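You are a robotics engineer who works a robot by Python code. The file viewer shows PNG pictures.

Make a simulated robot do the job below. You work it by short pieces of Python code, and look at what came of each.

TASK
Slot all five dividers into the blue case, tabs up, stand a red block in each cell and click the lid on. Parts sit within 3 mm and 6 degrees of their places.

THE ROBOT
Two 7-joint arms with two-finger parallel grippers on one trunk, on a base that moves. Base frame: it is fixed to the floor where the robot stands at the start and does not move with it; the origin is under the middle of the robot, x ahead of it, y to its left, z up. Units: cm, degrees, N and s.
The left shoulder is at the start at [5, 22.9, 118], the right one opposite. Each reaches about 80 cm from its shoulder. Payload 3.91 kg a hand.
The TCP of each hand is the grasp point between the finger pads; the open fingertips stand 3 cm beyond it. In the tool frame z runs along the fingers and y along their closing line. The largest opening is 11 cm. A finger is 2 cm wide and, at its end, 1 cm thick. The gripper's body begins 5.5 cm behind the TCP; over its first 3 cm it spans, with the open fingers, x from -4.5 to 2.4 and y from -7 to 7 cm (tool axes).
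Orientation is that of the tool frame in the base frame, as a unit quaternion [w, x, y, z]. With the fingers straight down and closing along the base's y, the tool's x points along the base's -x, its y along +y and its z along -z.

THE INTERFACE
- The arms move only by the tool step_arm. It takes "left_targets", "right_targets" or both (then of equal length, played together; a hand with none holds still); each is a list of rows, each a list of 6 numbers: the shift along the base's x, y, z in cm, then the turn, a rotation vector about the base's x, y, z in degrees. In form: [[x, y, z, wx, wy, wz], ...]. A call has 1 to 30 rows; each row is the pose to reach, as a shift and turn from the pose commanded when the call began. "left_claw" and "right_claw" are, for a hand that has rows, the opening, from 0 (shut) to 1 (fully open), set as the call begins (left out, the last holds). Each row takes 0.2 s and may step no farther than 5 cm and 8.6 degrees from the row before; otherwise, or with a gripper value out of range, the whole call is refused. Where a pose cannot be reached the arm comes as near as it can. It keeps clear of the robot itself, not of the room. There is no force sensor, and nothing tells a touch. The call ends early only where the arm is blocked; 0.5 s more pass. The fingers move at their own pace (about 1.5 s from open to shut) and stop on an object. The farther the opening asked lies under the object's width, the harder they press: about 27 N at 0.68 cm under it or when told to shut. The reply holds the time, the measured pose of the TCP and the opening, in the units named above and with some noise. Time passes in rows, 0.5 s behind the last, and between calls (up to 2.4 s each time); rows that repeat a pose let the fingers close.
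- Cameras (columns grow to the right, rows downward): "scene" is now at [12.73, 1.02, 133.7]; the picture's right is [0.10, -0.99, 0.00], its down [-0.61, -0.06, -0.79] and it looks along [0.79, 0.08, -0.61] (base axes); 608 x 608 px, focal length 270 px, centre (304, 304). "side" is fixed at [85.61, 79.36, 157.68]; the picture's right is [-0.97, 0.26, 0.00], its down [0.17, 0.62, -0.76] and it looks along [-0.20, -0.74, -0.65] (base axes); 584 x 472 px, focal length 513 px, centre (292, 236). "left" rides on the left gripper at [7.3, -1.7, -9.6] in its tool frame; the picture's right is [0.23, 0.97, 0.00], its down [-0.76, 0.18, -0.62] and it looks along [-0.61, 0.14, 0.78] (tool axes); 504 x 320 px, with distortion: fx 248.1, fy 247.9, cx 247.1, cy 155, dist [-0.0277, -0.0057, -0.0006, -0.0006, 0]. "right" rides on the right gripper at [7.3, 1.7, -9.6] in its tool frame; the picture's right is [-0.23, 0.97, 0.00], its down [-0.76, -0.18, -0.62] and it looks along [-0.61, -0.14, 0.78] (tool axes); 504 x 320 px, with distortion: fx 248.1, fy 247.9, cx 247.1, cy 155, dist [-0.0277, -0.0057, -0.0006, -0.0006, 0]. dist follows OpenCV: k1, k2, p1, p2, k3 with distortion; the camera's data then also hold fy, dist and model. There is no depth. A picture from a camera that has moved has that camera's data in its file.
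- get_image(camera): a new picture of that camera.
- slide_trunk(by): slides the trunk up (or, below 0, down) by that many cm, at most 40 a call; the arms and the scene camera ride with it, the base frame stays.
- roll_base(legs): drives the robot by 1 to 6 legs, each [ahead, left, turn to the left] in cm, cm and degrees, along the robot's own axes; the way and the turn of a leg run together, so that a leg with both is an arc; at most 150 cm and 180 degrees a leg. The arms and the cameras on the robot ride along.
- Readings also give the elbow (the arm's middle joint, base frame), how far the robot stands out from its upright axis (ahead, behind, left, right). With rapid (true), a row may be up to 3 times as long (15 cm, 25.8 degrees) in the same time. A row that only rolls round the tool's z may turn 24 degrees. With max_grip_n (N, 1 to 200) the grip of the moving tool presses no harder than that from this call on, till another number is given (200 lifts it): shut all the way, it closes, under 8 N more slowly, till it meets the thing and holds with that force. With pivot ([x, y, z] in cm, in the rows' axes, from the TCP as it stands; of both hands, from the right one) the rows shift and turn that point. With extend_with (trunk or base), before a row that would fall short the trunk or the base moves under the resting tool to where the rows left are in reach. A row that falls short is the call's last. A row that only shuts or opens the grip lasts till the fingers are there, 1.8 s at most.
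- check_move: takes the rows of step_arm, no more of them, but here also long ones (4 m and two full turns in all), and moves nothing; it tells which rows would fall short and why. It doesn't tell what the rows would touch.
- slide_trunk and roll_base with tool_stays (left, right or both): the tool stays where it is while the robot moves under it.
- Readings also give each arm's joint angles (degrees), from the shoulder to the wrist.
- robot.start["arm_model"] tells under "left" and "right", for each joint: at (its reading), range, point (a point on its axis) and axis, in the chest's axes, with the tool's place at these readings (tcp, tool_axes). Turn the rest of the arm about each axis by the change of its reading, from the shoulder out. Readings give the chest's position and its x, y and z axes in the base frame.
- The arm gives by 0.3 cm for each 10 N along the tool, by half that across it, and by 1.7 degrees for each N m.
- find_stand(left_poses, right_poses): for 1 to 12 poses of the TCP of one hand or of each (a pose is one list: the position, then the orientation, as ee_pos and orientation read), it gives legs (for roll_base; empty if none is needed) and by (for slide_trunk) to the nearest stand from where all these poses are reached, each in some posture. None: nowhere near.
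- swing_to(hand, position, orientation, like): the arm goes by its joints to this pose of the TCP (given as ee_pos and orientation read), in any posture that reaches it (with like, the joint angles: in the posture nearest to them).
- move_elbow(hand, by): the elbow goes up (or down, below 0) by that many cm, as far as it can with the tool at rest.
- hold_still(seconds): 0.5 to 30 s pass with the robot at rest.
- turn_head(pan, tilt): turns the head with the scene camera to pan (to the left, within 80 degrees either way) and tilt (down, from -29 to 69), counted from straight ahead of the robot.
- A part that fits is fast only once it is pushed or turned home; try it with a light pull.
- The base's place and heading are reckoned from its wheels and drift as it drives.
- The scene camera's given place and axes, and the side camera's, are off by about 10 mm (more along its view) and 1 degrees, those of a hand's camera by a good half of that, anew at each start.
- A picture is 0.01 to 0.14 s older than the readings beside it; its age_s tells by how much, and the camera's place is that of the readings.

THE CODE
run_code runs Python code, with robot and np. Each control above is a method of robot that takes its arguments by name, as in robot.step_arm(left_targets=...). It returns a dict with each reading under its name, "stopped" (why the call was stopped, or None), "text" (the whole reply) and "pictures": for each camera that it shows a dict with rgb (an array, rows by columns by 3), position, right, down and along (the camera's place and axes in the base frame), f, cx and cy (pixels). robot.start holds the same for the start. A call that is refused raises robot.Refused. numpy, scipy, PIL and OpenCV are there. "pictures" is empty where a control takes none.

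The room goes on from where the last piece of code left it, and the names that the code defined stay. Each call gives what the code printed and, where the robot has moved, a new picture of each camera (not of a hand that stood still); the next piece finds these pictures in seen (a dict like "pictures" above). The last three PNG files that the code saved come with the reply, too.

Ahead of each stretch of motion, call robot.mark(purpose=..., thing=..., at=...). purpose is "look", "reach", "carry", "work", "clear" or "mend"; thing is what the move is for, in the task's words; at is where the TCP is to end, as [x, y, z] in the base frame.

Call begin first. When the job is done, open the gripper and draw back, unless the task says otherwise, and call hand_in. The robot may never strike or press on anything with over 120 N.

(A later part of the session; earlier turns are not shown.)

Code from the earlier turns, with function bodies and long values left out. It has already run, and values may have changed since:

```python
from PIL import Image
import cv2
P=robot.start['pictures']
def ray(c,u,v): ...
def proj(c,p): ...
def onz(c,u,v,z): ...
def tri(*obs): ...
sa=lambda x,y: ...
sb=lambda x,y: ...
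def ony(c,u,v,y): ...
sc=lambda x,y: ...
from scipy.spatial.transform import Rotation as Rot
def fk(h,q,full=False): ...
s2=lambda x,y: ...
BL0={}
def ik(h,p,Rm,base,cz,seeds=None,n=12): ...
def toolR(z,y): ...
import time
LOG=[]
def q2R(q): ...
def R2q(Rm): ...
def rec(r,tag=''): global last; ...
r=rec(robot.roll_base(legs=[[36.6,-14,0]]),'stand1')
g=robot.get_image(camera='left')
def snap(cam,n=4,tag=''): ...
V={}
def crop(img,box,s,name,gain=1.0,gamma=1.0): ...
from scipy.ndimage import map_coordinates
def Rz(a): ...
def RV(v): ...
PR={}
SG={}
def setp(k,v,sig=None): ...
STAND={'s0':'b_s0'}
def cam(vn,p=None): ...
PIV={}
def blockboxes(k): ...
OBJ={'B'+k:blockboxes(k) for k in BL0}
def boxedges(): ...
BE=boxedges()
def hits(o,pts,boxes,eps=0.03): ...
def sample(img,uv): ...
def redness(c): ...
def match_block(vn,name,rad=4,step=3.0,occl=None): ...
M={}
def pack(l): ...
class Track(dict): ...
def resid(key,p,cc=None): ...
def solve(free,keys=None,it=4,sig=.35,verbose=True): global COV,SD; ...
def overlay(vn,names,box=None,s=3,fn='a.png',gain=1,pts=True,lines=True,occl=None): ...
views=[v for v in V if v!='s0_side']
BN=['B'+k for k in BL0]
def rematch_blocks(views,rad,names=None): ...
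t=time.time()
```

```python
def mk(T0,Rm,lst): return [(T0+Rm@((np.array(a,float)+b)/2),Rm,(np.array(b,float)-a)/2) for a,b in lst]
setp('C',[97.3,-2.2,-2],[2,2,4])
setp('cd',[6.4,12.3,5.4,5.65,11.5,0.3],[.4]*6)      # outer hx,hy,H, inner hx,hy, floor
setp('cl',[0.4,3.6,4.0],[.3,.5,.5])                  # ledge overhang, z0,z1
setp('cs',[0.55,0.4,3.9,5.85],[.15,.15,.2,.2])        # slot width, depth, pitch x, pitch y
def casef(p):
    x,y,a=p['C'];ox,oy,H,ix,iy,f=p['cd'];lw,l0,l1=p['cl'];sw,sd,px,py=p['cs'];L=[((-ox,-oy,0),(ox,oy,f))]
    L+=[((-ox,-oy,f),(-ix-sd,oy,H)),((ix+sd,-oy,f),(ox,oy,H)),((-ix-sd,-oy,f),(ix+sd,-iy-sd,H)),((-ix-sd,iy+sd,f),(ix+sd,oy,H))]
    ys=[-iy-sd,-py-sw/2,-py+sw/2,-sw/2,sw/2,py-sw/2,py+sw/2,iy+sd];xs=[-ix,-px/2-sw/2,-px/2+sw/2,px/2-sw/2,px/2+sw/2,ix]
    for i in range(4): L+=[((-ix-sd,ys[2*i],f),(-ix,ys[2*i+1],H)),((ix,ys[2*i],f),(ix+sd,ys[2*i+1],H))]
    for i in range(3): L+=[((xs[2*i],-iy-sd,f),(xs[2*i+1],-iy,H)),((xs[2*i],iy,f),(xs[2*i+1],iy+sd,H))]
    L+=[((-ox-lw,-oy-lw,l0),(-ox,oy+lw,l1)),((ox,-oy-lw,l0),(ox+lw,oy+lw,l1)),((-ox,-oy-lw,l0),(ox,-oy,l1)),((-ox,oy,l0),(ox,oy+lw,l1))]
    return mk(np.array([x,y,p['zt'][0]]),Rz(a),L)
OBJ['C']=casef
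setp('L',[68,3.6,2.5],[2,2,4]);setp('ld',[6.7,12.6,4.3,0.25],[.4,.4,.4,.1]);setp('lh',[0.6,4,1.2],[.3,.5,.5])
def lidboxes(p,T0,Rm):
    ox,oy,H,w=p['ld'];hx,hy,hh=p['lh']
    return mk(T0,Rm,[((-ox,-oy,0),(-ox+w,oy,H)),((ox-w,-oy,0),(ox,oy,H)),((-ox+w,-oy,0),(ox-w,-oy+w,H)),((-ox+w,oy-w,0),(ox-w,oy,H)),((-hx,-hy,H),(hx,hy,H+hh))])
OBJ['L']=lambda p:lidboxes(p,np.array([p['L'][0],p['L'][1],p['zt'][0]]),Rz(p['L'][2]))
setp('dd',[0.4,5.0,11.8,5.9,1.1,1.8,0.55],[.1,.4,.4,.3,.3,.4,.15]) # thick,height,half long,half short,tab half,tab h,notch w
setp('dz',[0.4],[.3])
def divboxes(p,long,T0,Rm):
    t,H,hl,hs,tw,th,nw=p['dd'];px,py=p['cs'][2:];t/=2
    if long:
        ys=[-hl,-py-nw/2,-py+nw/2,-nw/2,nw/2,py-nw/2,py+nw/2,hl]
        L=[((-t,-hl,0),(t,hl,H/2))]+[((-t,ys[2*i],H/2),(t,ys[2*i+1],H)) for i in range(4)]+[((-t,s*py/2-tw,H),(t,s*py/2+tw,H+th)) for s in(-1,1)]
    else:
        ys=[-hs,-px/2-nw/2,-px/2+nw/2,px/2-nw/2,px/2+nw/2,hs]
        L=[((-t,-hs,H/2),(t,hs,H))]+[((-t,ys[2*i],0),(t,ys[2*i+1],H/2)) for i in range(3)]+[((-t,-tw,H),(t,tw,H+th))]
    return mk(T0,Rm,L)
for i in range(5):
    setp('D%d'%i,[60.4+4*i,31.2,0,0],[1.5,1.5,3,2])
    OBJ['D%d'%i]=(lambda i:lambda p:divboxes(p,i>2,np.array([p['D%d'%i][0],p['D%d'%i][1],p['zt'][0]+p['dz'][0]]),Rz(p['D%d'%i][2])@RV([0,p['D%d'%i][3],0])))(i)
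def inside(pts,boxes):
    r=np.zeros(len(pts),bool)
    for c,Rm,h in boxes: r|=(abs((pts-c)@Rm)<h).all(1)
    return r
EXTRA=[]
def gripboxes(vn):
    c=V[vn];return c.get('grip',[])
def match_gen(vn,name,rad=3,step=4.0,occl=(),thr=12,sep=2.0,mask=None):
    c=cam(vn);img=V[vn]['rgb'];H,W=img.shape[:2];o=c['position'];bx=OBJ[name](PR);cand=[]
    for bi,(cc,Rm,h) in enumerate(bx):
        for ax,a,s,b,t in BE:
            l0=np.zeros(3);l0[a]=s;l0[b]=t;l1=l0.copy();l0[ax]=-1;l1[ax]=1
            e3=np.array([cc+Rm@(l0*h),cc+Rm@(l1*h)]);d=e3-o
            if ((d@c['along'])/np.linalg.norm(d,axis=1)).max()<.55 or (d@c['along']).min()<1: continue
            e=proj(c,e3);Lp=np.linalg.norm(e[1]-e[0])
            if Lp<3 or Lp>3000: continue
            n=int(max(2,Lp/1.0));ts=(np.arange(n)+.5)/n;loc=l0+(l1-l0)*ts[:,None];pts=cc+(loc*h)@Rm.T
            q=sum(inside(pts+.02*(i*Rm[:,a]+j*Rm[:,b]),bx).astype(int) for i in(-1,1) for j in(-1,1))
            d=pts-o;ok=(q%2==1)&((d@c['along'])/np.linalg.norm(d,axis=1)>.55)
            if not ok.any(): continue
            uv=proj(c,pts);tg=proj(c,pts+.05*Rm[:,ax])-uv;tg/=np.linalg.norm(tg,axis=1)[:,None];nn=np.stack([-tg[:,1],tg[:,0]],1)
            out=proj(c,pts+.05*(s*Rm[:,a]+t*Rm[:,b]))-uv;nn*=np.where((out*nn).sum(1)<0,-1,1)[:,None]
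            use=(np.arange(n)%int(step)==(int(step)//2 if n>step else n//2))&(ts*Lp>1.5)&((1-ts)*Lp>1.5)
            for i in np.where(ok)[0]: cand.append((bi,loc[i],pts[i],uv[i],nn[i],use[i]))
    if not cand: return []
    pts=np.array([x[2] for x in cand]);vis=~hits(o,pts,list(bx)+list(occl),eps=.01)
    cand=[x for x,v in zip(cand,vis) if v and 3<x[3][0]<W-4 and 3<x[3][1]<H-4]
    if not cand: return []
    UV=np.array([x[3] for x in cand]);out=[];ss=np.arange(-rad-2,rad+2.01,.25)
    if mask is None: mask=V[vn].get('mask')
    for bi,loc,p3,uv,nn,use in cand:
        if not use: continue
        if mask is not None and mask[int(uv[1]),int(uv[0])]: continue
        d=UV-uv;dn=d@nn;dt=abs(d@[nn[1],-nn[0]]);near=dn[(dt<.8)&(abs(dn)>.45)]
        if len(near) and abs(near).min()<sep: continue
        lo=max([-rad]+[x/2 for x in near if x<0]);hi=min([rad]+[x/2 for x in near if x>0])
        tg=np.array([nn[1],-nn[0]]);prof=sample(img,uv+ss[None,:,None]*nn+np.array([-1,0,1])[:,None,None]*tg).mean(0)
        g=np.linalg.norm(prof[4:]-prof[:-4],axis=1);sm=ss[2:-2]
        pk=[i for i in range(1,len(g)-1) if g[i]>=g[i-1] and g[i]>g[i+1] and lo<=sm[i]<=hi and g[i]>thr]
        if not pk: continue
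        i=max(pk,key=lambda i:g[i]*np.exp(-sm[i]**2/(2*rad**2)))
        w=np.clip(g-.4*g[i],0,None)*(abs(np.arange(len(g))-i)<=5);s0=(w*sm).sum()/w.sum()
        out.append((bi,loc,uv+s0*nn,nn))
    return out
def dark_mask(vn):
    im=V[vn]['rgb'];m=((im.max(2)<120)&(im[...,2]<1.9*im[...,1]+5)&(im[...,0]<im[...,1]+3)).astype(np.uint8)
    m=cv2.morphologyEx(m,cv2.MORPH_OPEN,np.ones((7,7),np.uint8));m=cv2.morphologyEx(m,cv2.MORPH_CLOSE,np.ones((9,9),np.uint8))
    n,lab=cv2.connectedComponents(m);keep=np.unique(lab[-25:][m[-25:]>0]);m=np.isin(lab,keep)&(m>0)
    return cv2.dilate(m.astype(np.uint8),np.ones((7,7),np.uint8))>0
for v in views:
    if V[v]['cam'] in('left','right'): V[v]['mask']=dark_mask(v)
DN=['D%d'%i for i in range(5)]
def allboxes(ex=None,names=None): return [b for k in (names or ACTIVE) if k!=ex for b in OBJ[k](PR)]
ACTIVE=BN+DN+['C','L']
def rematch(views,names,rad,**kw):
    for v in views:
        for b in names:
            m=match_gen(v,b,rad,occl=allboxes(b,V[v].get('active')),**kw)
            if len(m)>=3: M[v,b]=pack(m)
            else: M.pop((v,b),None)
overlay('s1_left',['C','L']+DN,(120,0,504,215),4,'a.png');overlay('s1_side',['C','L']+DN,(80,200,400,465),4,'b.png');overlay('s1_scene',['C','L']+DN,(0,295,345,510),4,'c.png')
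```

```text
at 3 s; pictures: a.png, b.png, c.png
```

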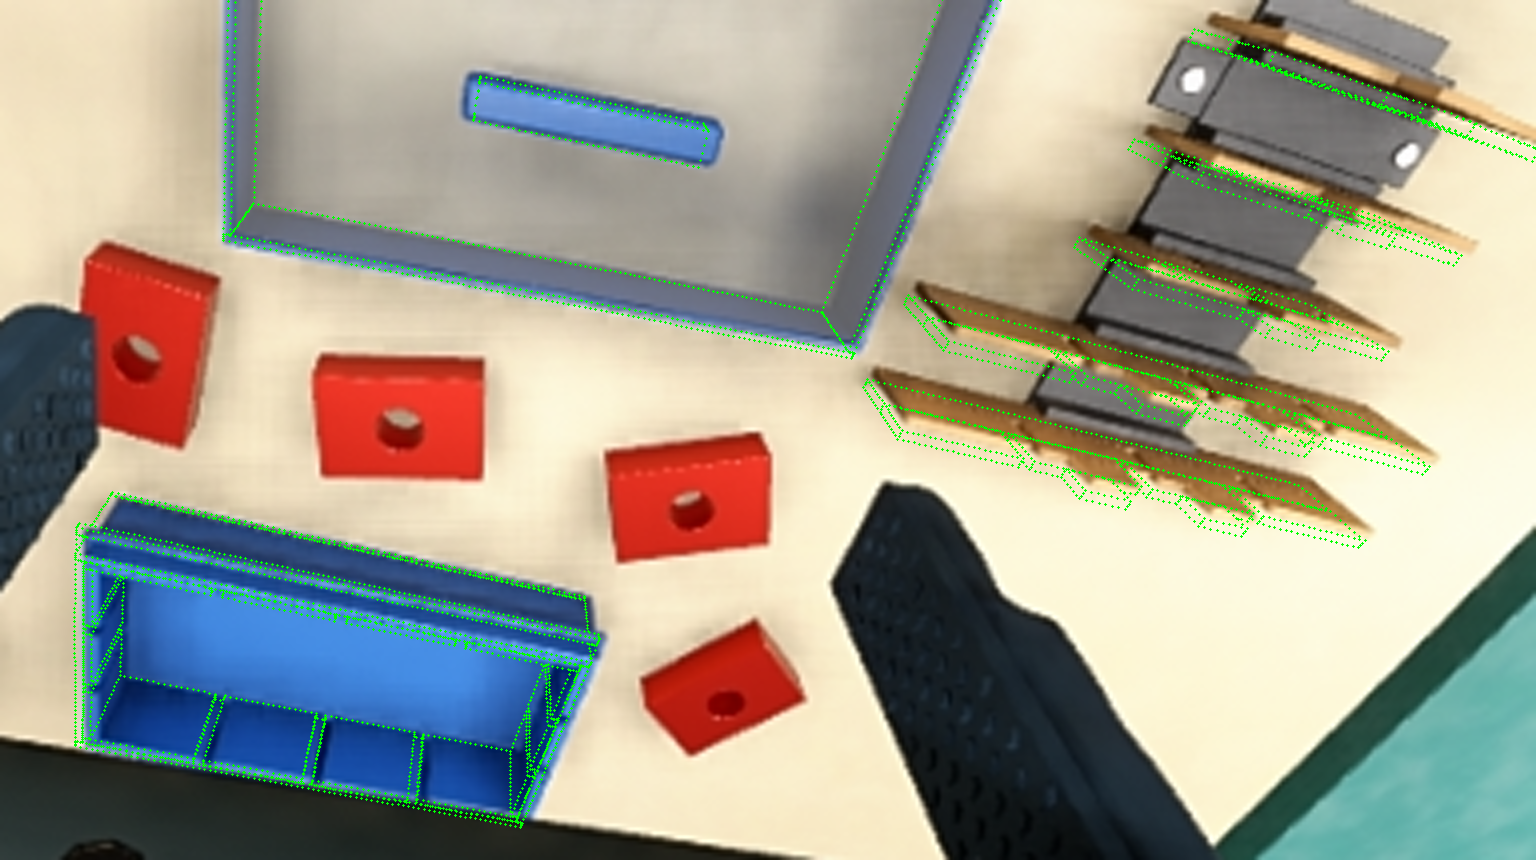

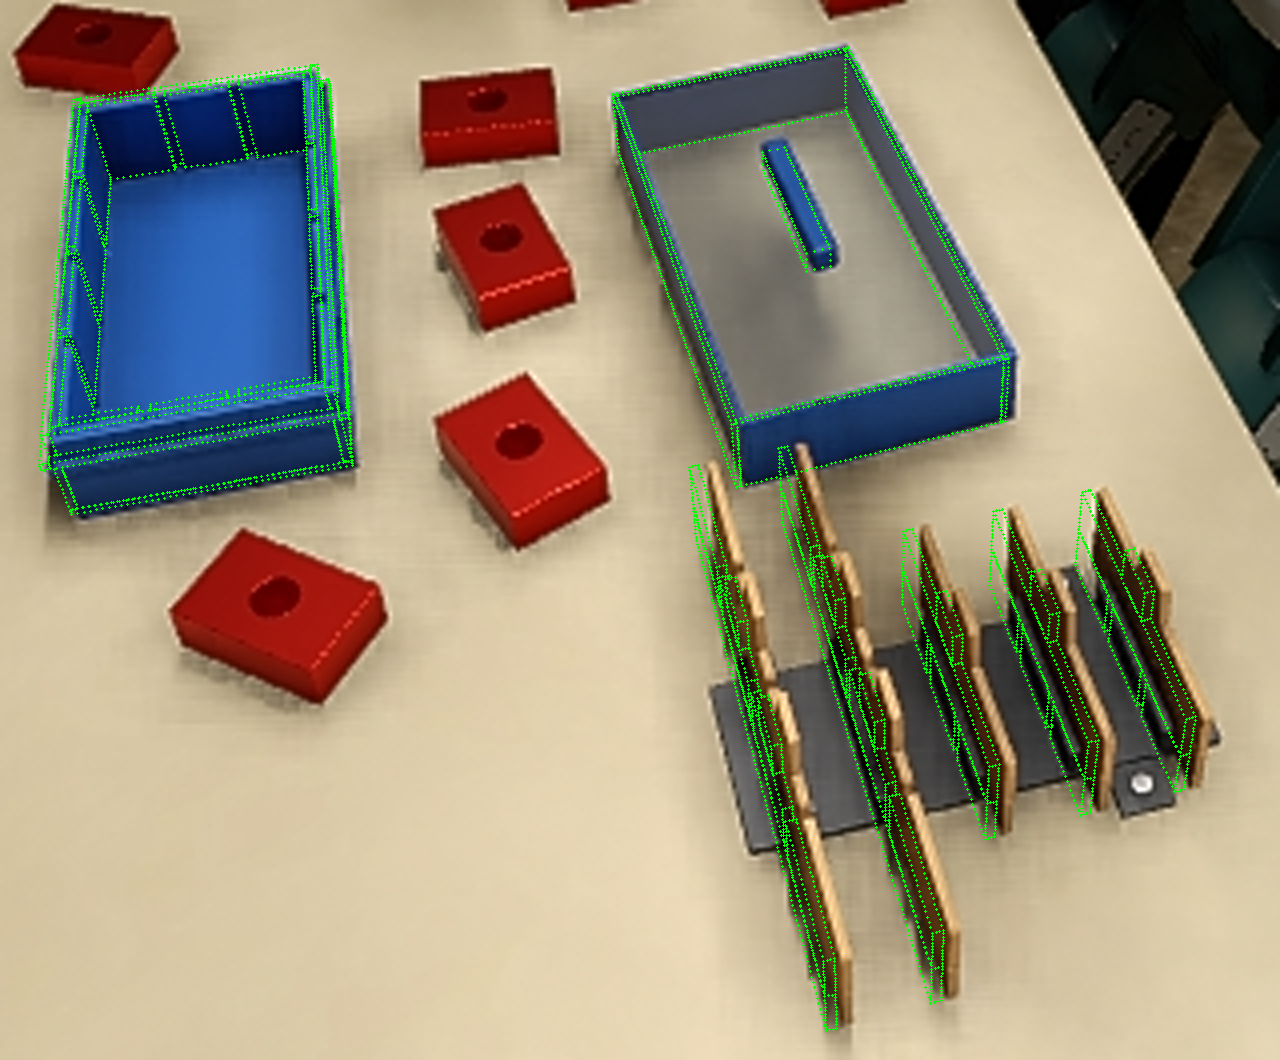

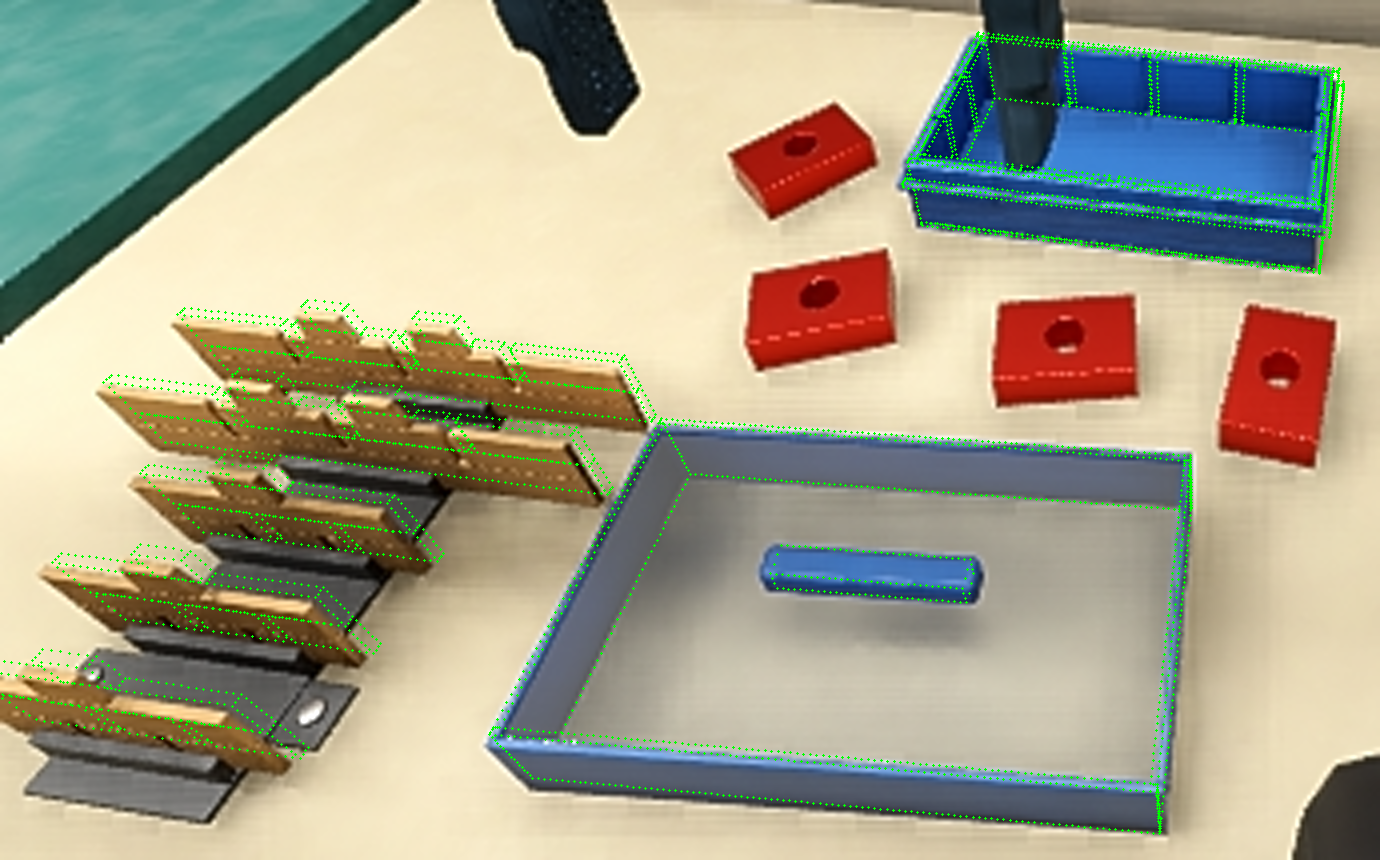

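```python
for i in range(5): setp('D%d'%i,[59.65+4*i,31.5,0,0],[1.5,1.5,3,2])
PR['C'][1]+=.4;PR['L'][0]-=.1;PR['L'][1]+=.1;PR['lh'][:]=[.7,4.2,1.2]
v1=['s1_left','s1_right','s1_scene','s1_side']
GEO=['C','cd','cl','cs','L','ld','lh','dd','dz']+DN
t=time.time()
for rad,sg in[(3,1),(2,.6),(1.5,.4)]:
    rematch(v1,['C','L']+DN,rad,step=3)
    solve(GEO,[k for k in M if k[1][0]!='B'],sig=sg,it=3)
print(time.time()-t)
for k in GEO: print(k,PR[k],SD[k])
overlay('s1_left',['C','L']+DN,(120,0,504,215),4,'a.png');overlay('s1_side',['C','L']+DN,(80,200,400,465),4,'b.png');overlay('s1_scene',['C','L']+DN,(0,295,345,510),4,'c.png')
```

```text
n 2341 median abs 0.187 >1px 0.108
n 2419 median abs 0.157 >1px 0.056
n 2527 median abs 0.147 >1px 0.04
20.138378620147705
C [97.2  -1.81 -1.29] [0.01 0.01 0.05]
cd [ 6.37 12.3   5.29  5.65 11.59  0.35] [0.01 0.01 0.02 0.01 0.02 0.03]
cl [0.45 4.01 3.91] [0.02 0.04 0.06]
cs [0.51 0.4  3.9  5.89] [0.04 0.12 0.06 0.03]
L [67.83  3.59  3.42] [0.01 0.01 0.06]
ld [ 6.74 12.65  4.6   0.2 ] [0.01 0.02 0.06 0.02]
lh [0.66 4.44 1.23] [0.01 0.03 0.07]
dd [ 0.41  4.88 11.85  6.01  1.27  1.82  0.53] [0.01 0.04 0.05 0.03 0.03 0.04 0.11]
dz [0.64] [0.03]
D0 [59.8  31.32 -0.33 -0.1 ] [0.02 0.04 0.14 0.23]
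D1 [63.76 31.26 -0.36  0.18] [0.02 0.04 0.12 0.23]
D2 [67.74 31.17 -0.44  0.11] [0.02 0.05 0.13 0.24]
D3 [71.72 31.12 -0.44  0.14] [0.01 0.04 0.06 0.17]
D4 [75.67 31.08 -0.41  0.52] [0.02 0.05 0.06 0.2 ]
at 3 s; pictures: a.png, b.png, c.png
```

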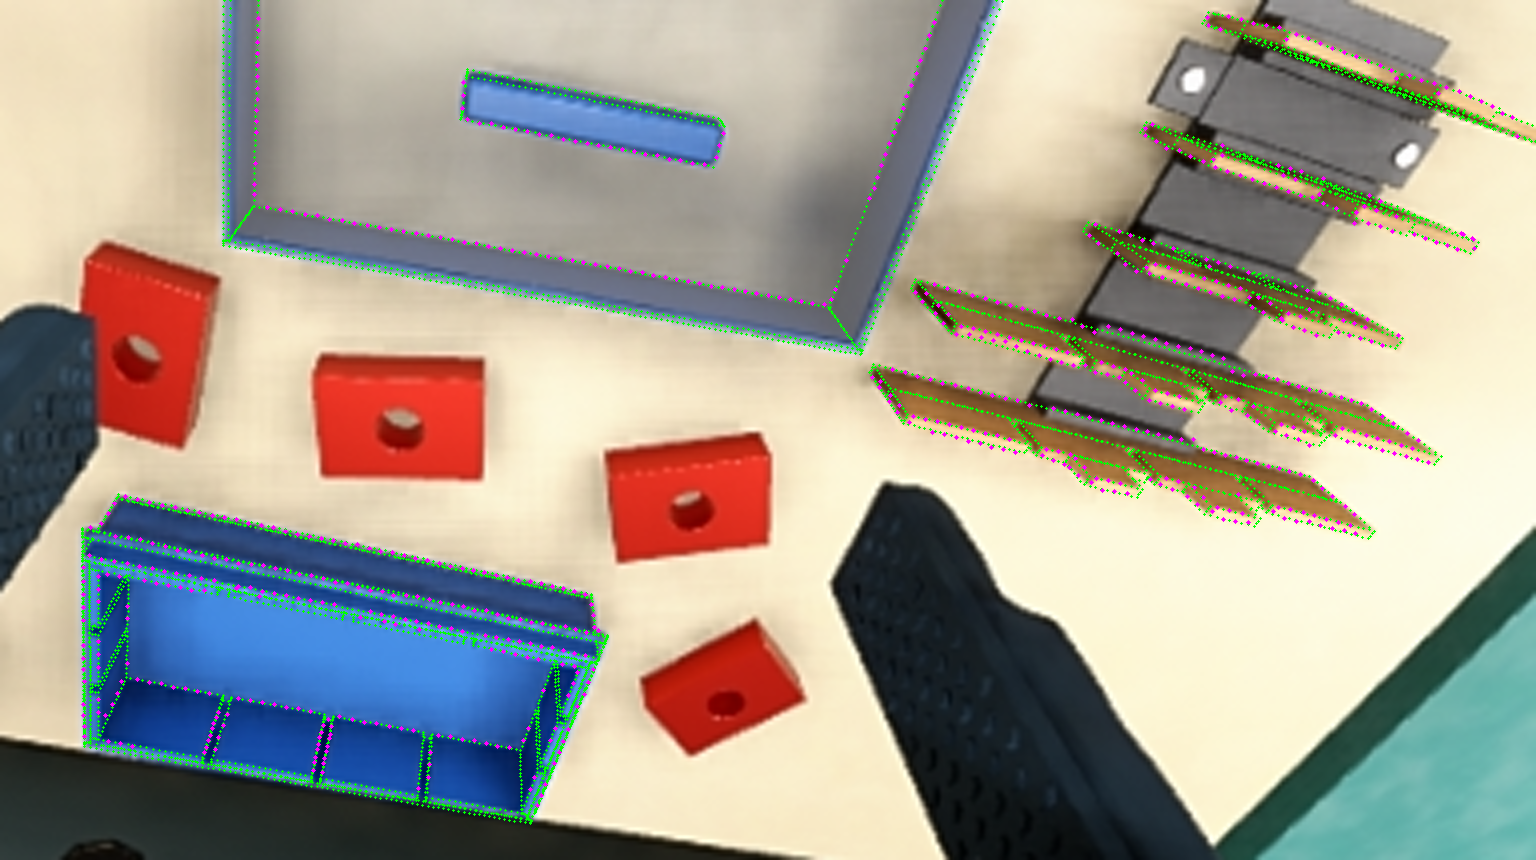

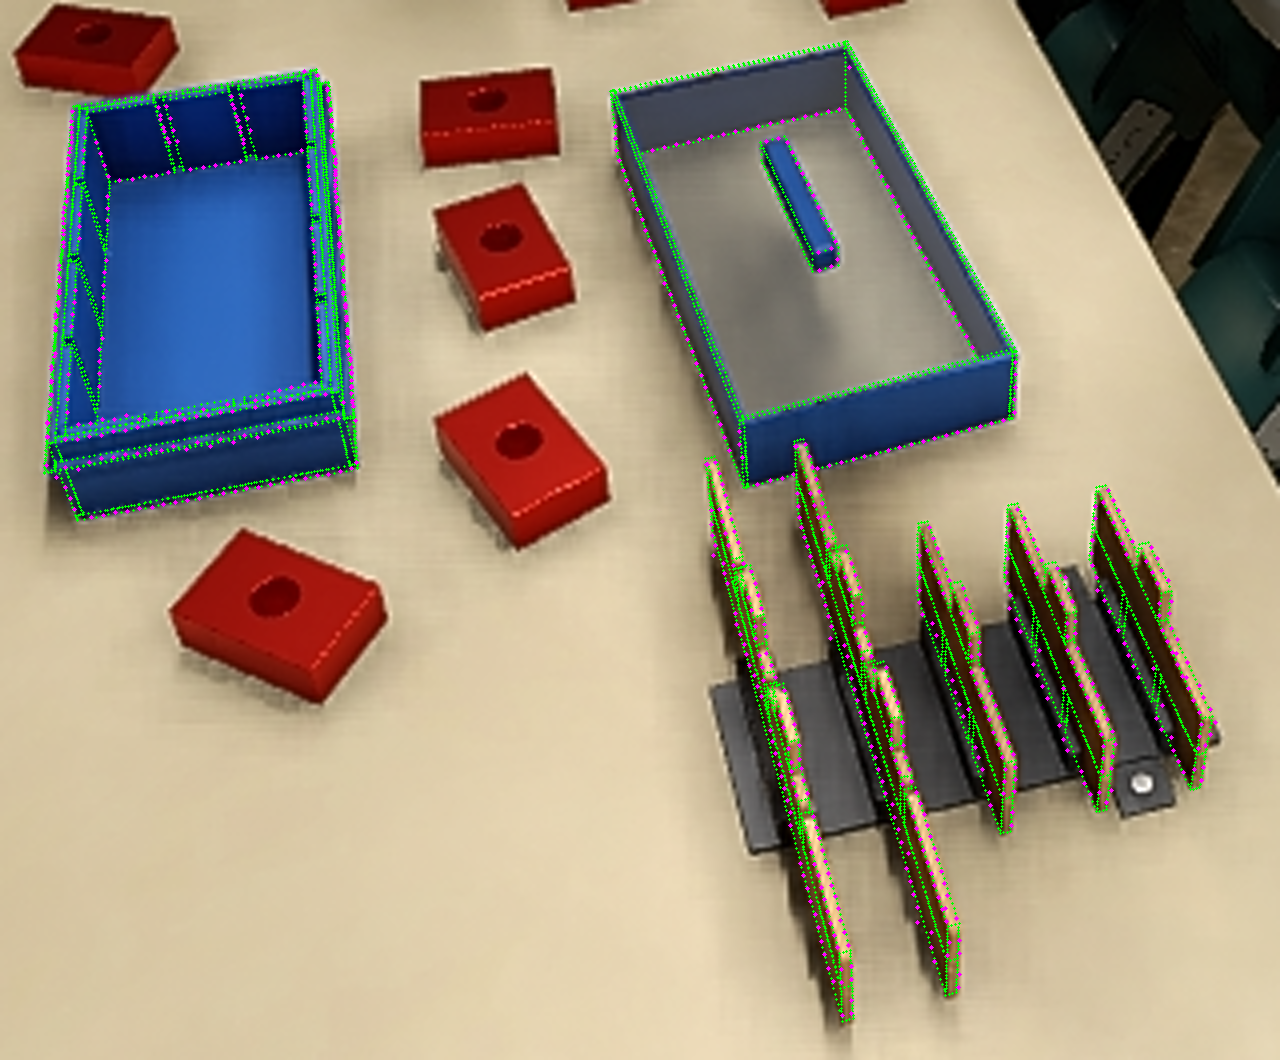

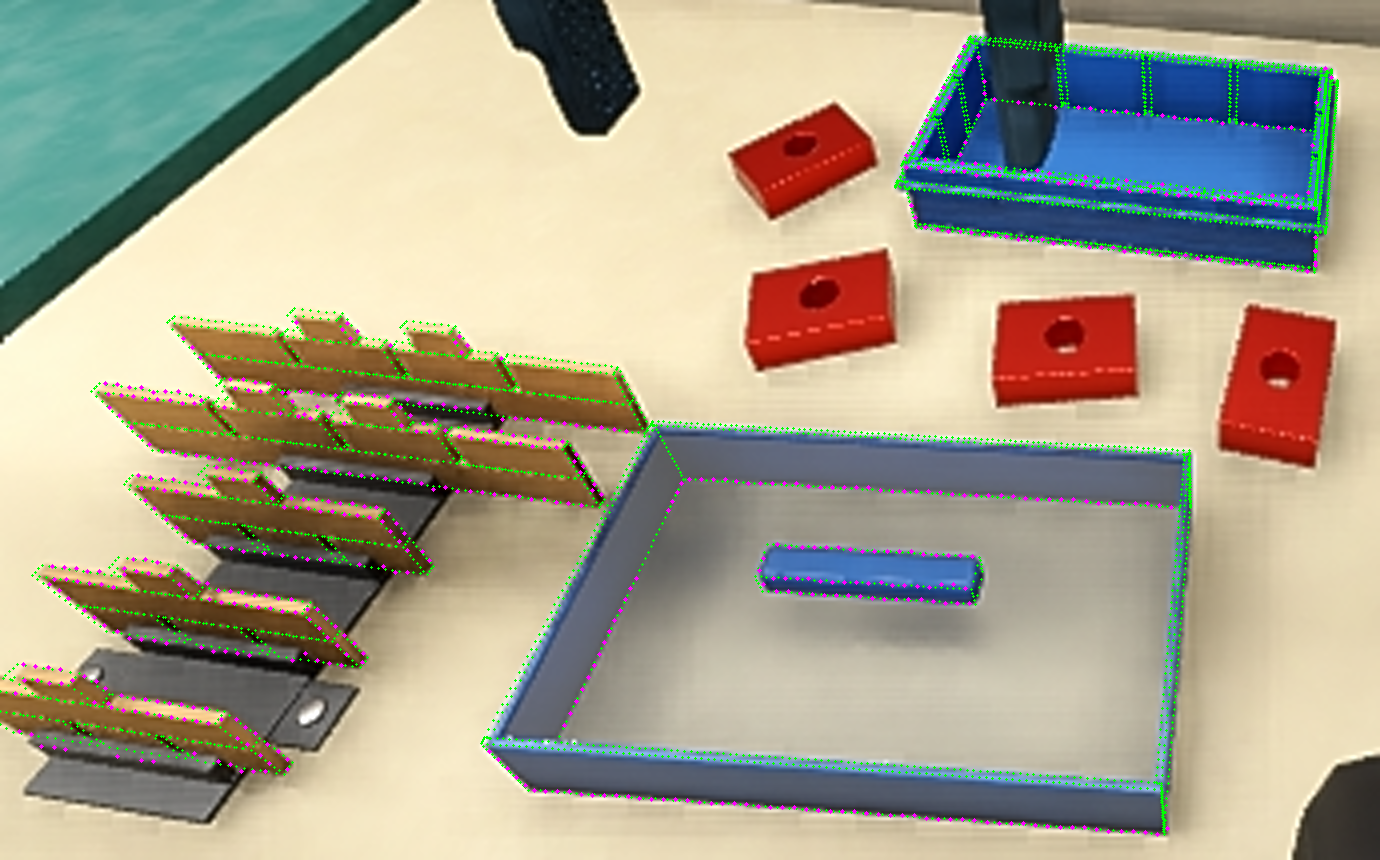

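```python
from scipy.spatial.transform import Slerp
from scipy.ndimage import gaussian_filter1d
def rv(Rm): return np.degrees(Rot.from_matrix(Rm).as_rotvec())
MNT={'left':np.array([7.3,-1.7,-9.6]),'right':np.array([7.3,1.7,-9.6])}
CMD={}
def resync(r,hs=('left','right')):
    for h in hs: CMD[h]=(np.array(r[h+'_ee_pos'],float),q2R(r[h+'_orientation']))
CMD['left']=(np.array([68.25,0.85,116.82]),Rz(.3)@q2R([0,0,1,0]))
CMD['right']=(np.array([75.87,-26.42,118.84]),Rz(.3)@q2R([0,0,1,0]))
def plan(h,wps,v=4.5,w=8.0,blend=1.2,vend=.35,start=None):
    """wps: (p,R[,speed]) ; gives poses, one per row, on a rounded path with soft start and stop"""
    p0,R0=start or CMD[h];Ps=[p0];Rs=[R0];ts=[0.]
    for wp in wps:
        p=np.array(wp[0],float);Rm=wp[1] if wp[1] is not None else Rs[-1];vv=wp[2] if len(wp)>2 else v
        d=max(np.linalg.norm(p-Ps[-1])/vv,np.linalg.norm(rv(Rm@Rs[-1].T))/w,1e-3)
        Ps.append(p);Rs.append(Rm);ts.append(ts[-1]+d)
    ts=np.array(ts);Ps=np.array(Ps);T=ts[-1];pad=1.5*blend;dt=.05
    tt=np.arange(-pad-4*blend,T+pad+4*blend,dt);tc=np.clip(tt,0,T)
    pp=np.stack([np.interp(tc,ts,Ps[:,i]) for i in range(3)],1)
    qq=Slerp(ts,Rot.from_matrix(Rs))(tc).as_quat()
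    for i in range(1,len(qq)):
        if qq[i]@qq[i-1]<0: qq[i]*=-1
    from scipy.ndimage import uniform_filter1d
    k=max(1,int(2*blend/dt))|1
    pp=uniform_filter1d(pp,k,axis=0,mode='nearest');qq=uniform_filter1d(qq,k,axis=0,mode='nearest')
    n=int(np.ceil(T+2*blend));ti=np.linspace(-blend,T+blend,n+1)[1:]
    out=[(np.array([np.interp(t,tt,pp[:,i]) for i in range(3)]),Rot.from_quat([np.interp(t,tt,qq[:,i]) for i in range(4)]).as_matrix()) for t in ti]
    out[-1]=(Ps[-1],Rs[-1]);return out
def rows(h,poses,start=None):
    p0,R0=start or CMD[h];return [[round(float(x),4) for x in np.r_[p-p0,rv(Rm@R0.T)]] for p,Rm in poses]
def check(h,poses):
    k=int(np.ceil(len(poses)/30));ps=poses[::-1][::k][::-1]
    return robot.check_move(**{h+'_targets':rows(h,ps)})['text']
def report(r,h):
    p,Rm=CMD[h];print(h,'t',r['time_s'],'stop',r['stopped'],'cmd',p,'err',np.array(r[h+'_ee_pos'])-p,'rot',rv(q2R(r[h+'_orientation'])@Rm.T),'gap',r[h+'_finger_gap'],'q',r[h+'_joint angles'],'chest',r['chest position'][2])
def run(h,poses,claw=None,**kw):
    global last
    k=int(np.ceil(len(poses)/30));parts=np.array_split(np.arange(len(poses)),k)
    for ix in parts:
        ps=[poses[i] for i in ix];a={h+'_targets':rows(h,ps)}
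        if claw is not None: a[h+'_claw']=float(claw)
        r=robot.step_arm(**a,**kw);last=r;CMD[h]=ps[-1];HIST.append((h,ps[-1],{k:v for k,v in r.items() if k!='pictures'}))
        if r['stopped']: print(r['text']);report(r,h);raise RuntimeError('stopped: '+str(r['stopped']))
    report(r,h);return r
HIST=[]
def grip(h,claw,**kw): return run(h,[CMD[h]],claw,**kw)
def vert(a): return Rz(a)@q2R([0,0,1,0])
Rd=vert(-90+PR['D4'][2]);tgt=np.r_[PR['D4'][:2],98.5]
ps=plan('left',[(tgt+[0,-4,5],Rd),(tgt,Rd)])
print(len(ps),check('left',ps))
robot.mark(purpose='reach',thing='long divider',at=[*PR['D4'][:2].round(1),89.8])
r=run('left',ps,0.24)
print(r['text'],r['pictures'].keys())
for k in['left','scene','side']: snap(k,4,'s2')
```

```text
16 every row is in reach
left t 6.1 stop None cmd [75.67 31.08 98.5 ] err [0.15 0.09 0.18] rot [-0.08 -0.24  0.09] gap 2.64 q [90.6, 83.0, -91.3, 103.5, 89.9, -89.0, -70.2] chest 118.1
time_s: 6.1
left_ee_pos: [75.82, 31.17, 98.68]
left_orientation: [0.002, 0.709, 0.705, 0.001]
left_finger_gap: 2.64
left_joint angles: [90.6, 83.0, -91.3, 103.5, 89.9, -89.0, -70.2]
left_elbow: [46.97, 39.49, 118.2]
right_ee_pos: [76.21, -26.47, 118.88]
right_orientation: [0.0, -0.002, 1.0, 0.001]
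right_finger_gap: 10.99
right_joint angles: [109.8, 35.2, -77.4, 102.8, -67.8, 108.9, -106.7]
right_elbow: [66.2, -52.7, 127.29]
left joints allow a turn about the tool's z of: [100.0, -240.0]
trunk travel left (down, up): [-40.0, 10.3]
robot x, y, heading: [36.84, -14.17, 0.2]
stands out: [45.2, 29.5, 59.1, 45.6]
chest position: [36.37, -13.78, 118.1]
chest axes: [[1.0, 0.006, -0.0001], [-0.006, 1.0, 0.0], [0.0001, 0.0, 1.0]]
head pan, tilt: [6.0, 37.6] dict_keys([])
at 6 s; pictures: scene, left, side
```

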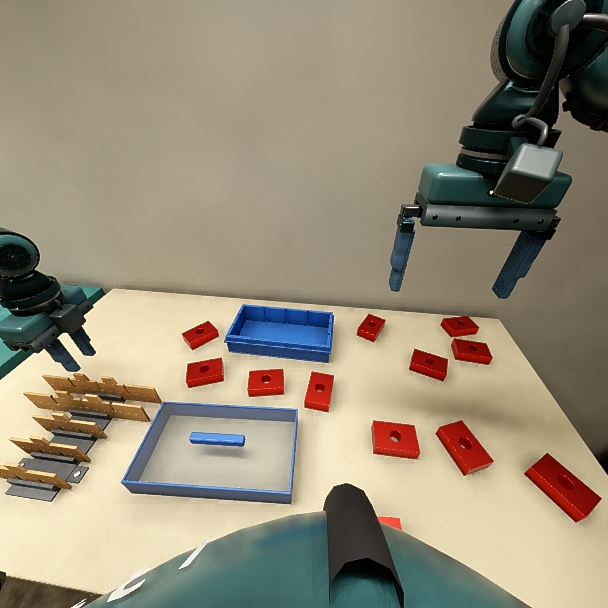

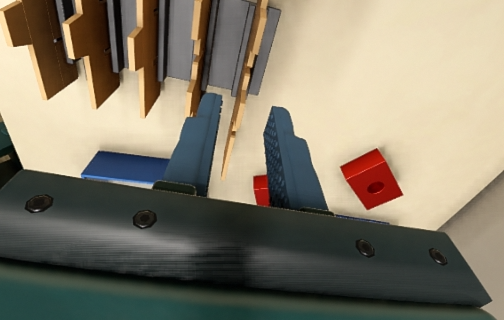

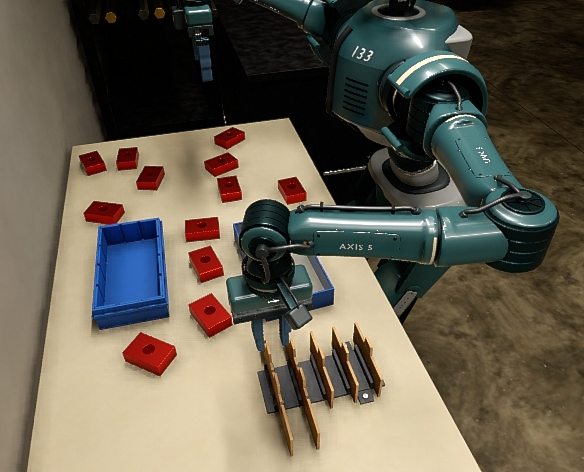

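```python
snap('right',4,'s2')
for k in ['left','right','scene']: print(k,V['s1_'+k]['position'],V['s2_'+k]['position'],rv(np.stack([V['s2_'+k][a] for a in('right','down','along')],1)@np.stack([V['s1_'+k][a] for a in('right','down','along')],1).T))
for h in('left','right'):
    Rm=q2R(last[h+'_orientation']);print(h,Rm.T@(V['s2_'+h]['position']-last[h+'_ee_pos']))
    T,O=fk(h,last[h+'_joint angles']);Ac=np.array(last['chest axes']).T;print('fk',Ac@T+last['chest position'],last[h+'_ee_pos'])
def addview(vn,sig=(.08,.1)):
    if V[vn]['cam']!='side': setp('v_'+vn,np.zeros(6),[sig[0]]*3+[sig[1]]*3)
    if V[vn]['cam'] in('left','right'): V[vn]['mask']=dark_mask(vn)
v2=['s2_left','s2_right','s2_scene']
for v in v2: addview(v)
overlay('s2_left',['C','L']+DN+BN,None,3,'a.png')
crop(V['s2_left']['rgb'],(130,0,340,215),6,'b.png')
```

```text
left [ 60.9   -0.94 126.33] [ 74.    38.4  108.14] [  0.1   -0.35 -90.55]
right [ 68.56 -24.86 128.39] [ 68.78 -24.73 128.43] [-0.09 -0.03 -0.03]
scene [ 48.93 -12.71 133.72] [ 49.08 -12.75 133.72] [ 0.    0.06 -0.  ]
left [ 7.21 -1.82 -9.48]
fk [75.76 31.22 98.74] [75.82, 31.17, 98.68]
right [ 7.42  1.79 -9.55]
fk [ 76.12 -26.31 118.92] [76.21, -26.47, 118.88]
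at 6 s; pictures: a.png, b.png
```

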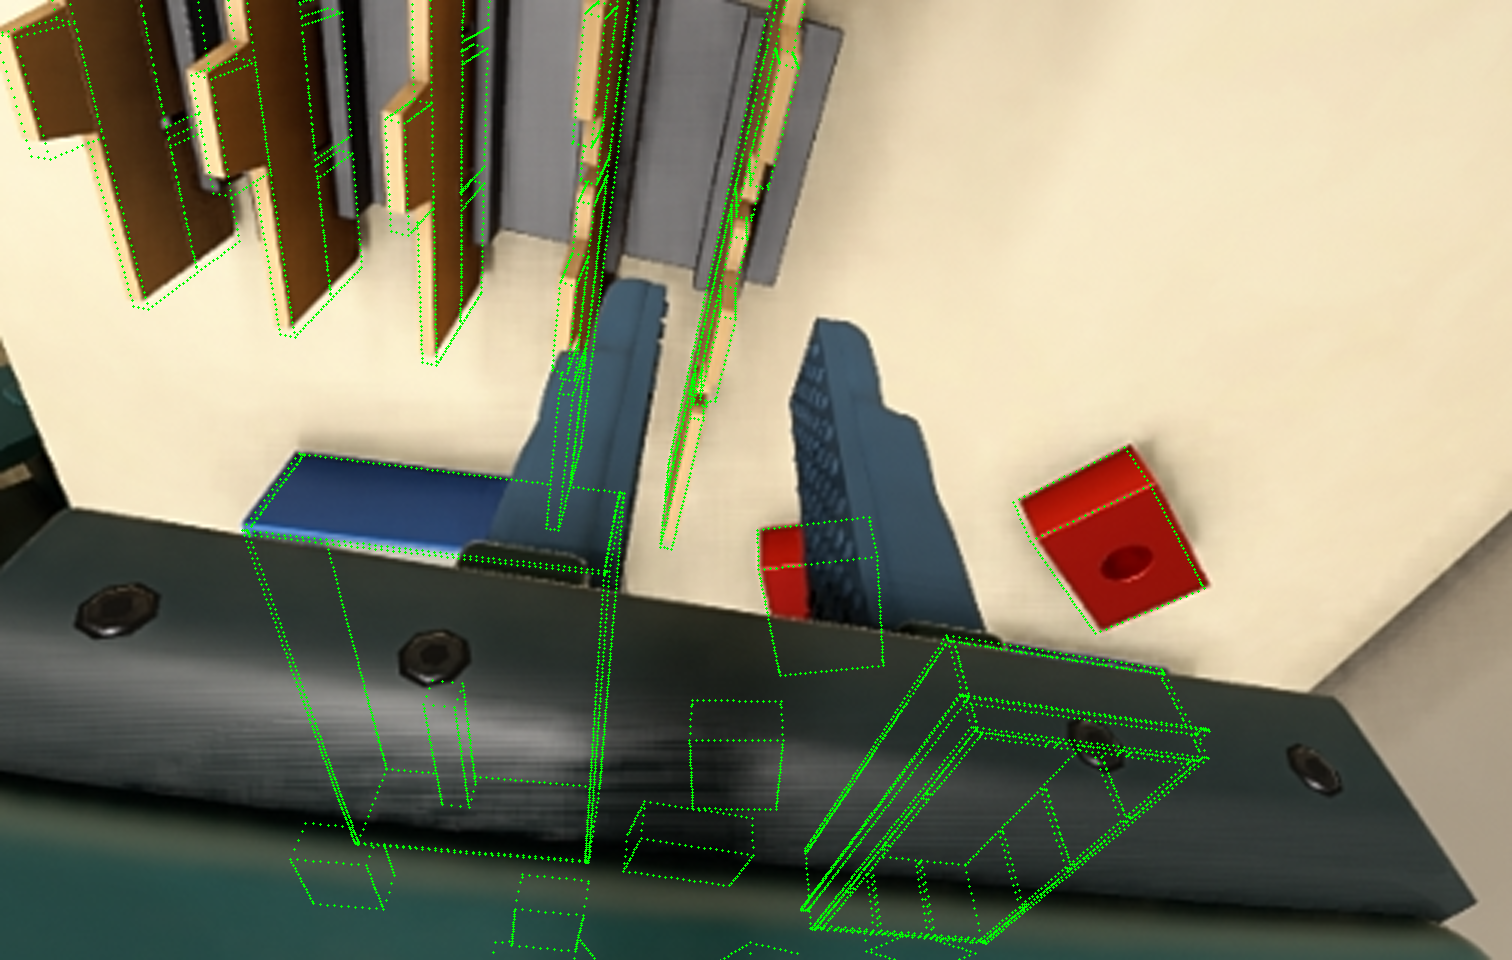

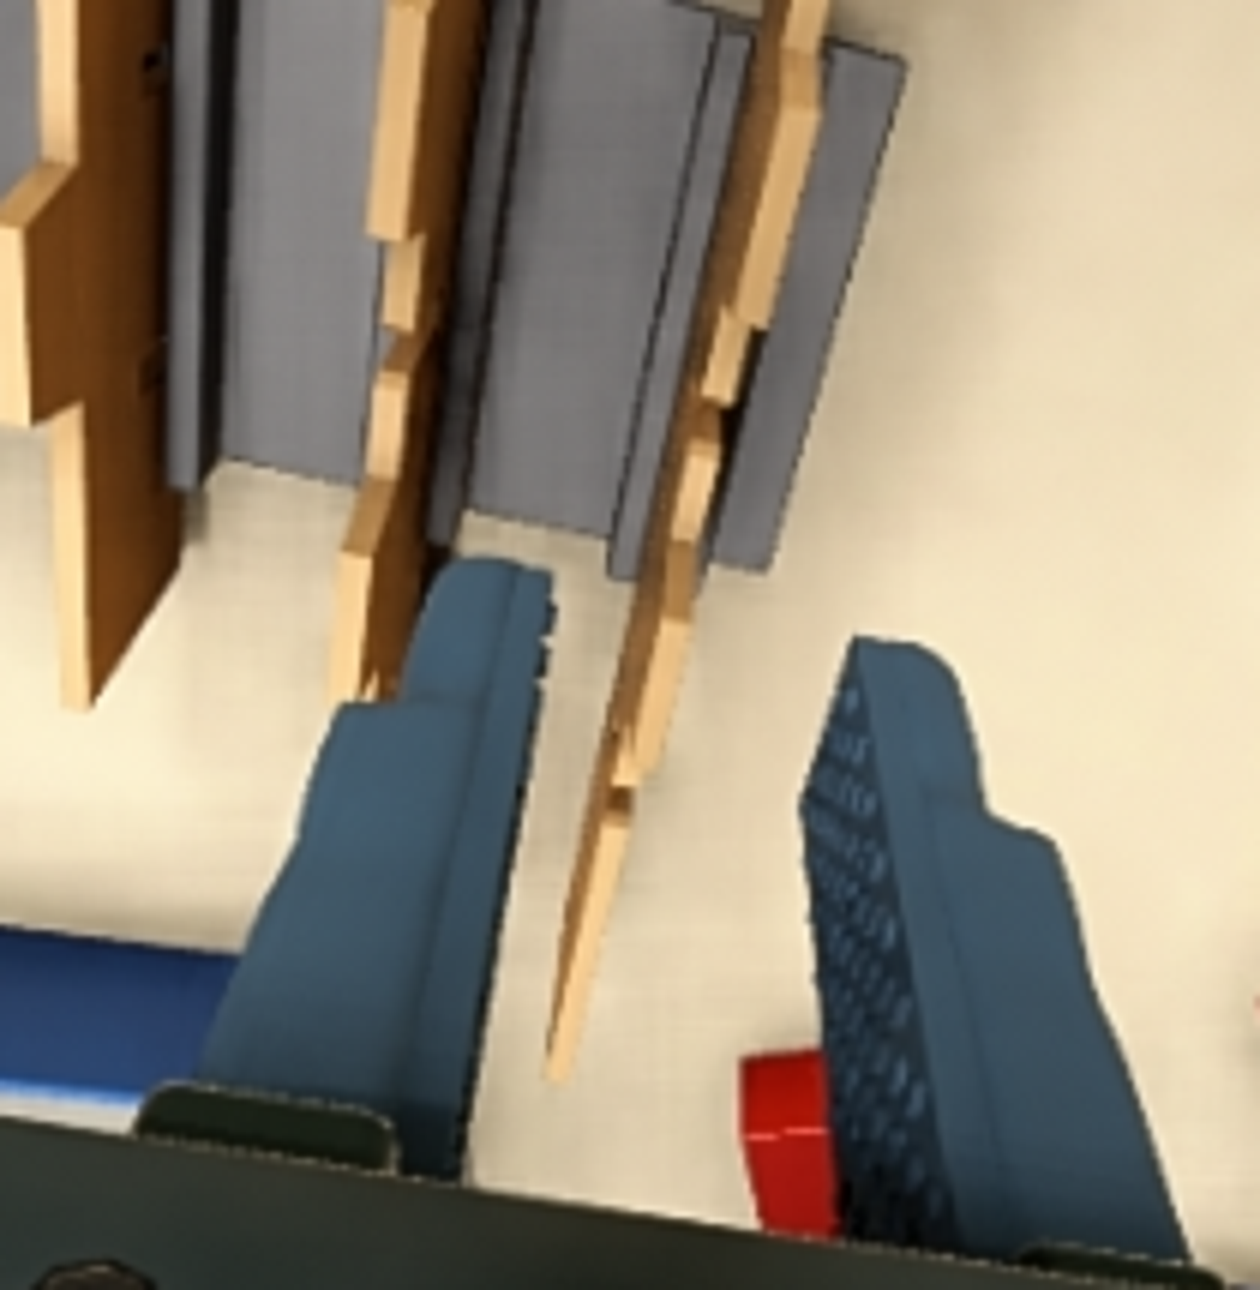

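```python
def mount(h):
    s=1 if h=='left' else -1
    r=np.array([.2277*s,.9737,0]);r/=np.linalg.norm(r);a=np.array([-.6065,.1418*s,.7823]);a-=r*(a@r);a/=np.linalg.norm(a)
    return np.array([7.34,-1.72*s,-9.56]),np.stack([r,np.cross(a,r),a],1)
def toolpose(vn,p=None):
    p=p or PR;h=V[vn]['cam'];q=dict(p) if not isinstance(p,Track) else p
    c=cam(vn,p);Mx=np.stack([c['right'],c['down'],c['along']],1);m=p['m_'+h]
    Mn=Mx@RV(m[3:]).T;o=c['position']-Mn@m[:3];t,Rm=mount(h);Rt=Mn@Rm.T
    return o-Rt@t,Rt
setp('fg',[1.0,3.0,0.0],[.08,.08,.08])  # half width, tip z, gap offset
def fingerobj(vn,gap):
    def f(p):
        o,Rt=toolpose(vn,p);w,z,dg=p['fg'];g=gap/2+dg
        return mk(o,Rt,[((-w,g,-2.5),(w,g+.3,z)),((-w,-g-.3,-2.5),(w,-g,z))])
    return f
FG={'s1_left':10.98,'s1_right':10.99,'s0_left':10.98,'s0_right':10.99,'s2_left':2.64}
for v,g in FG.items(): OBJ['F'+v]=fingerobj(v,g)
overlay('s2_left',['Fs2_left'],(150,70,350,220),7,'a.png',gain=1.5)
overlay('s1_left',['Fs1_left'],(40,60,440,230),4,'b.png',gain=1.8)
overlay('s1_right',['Fs1_right'],(60,60,460,230),4,'c.png',gain=2.2)
```

```text
at 6 s; pictures: a.png, b.png, c.png
```

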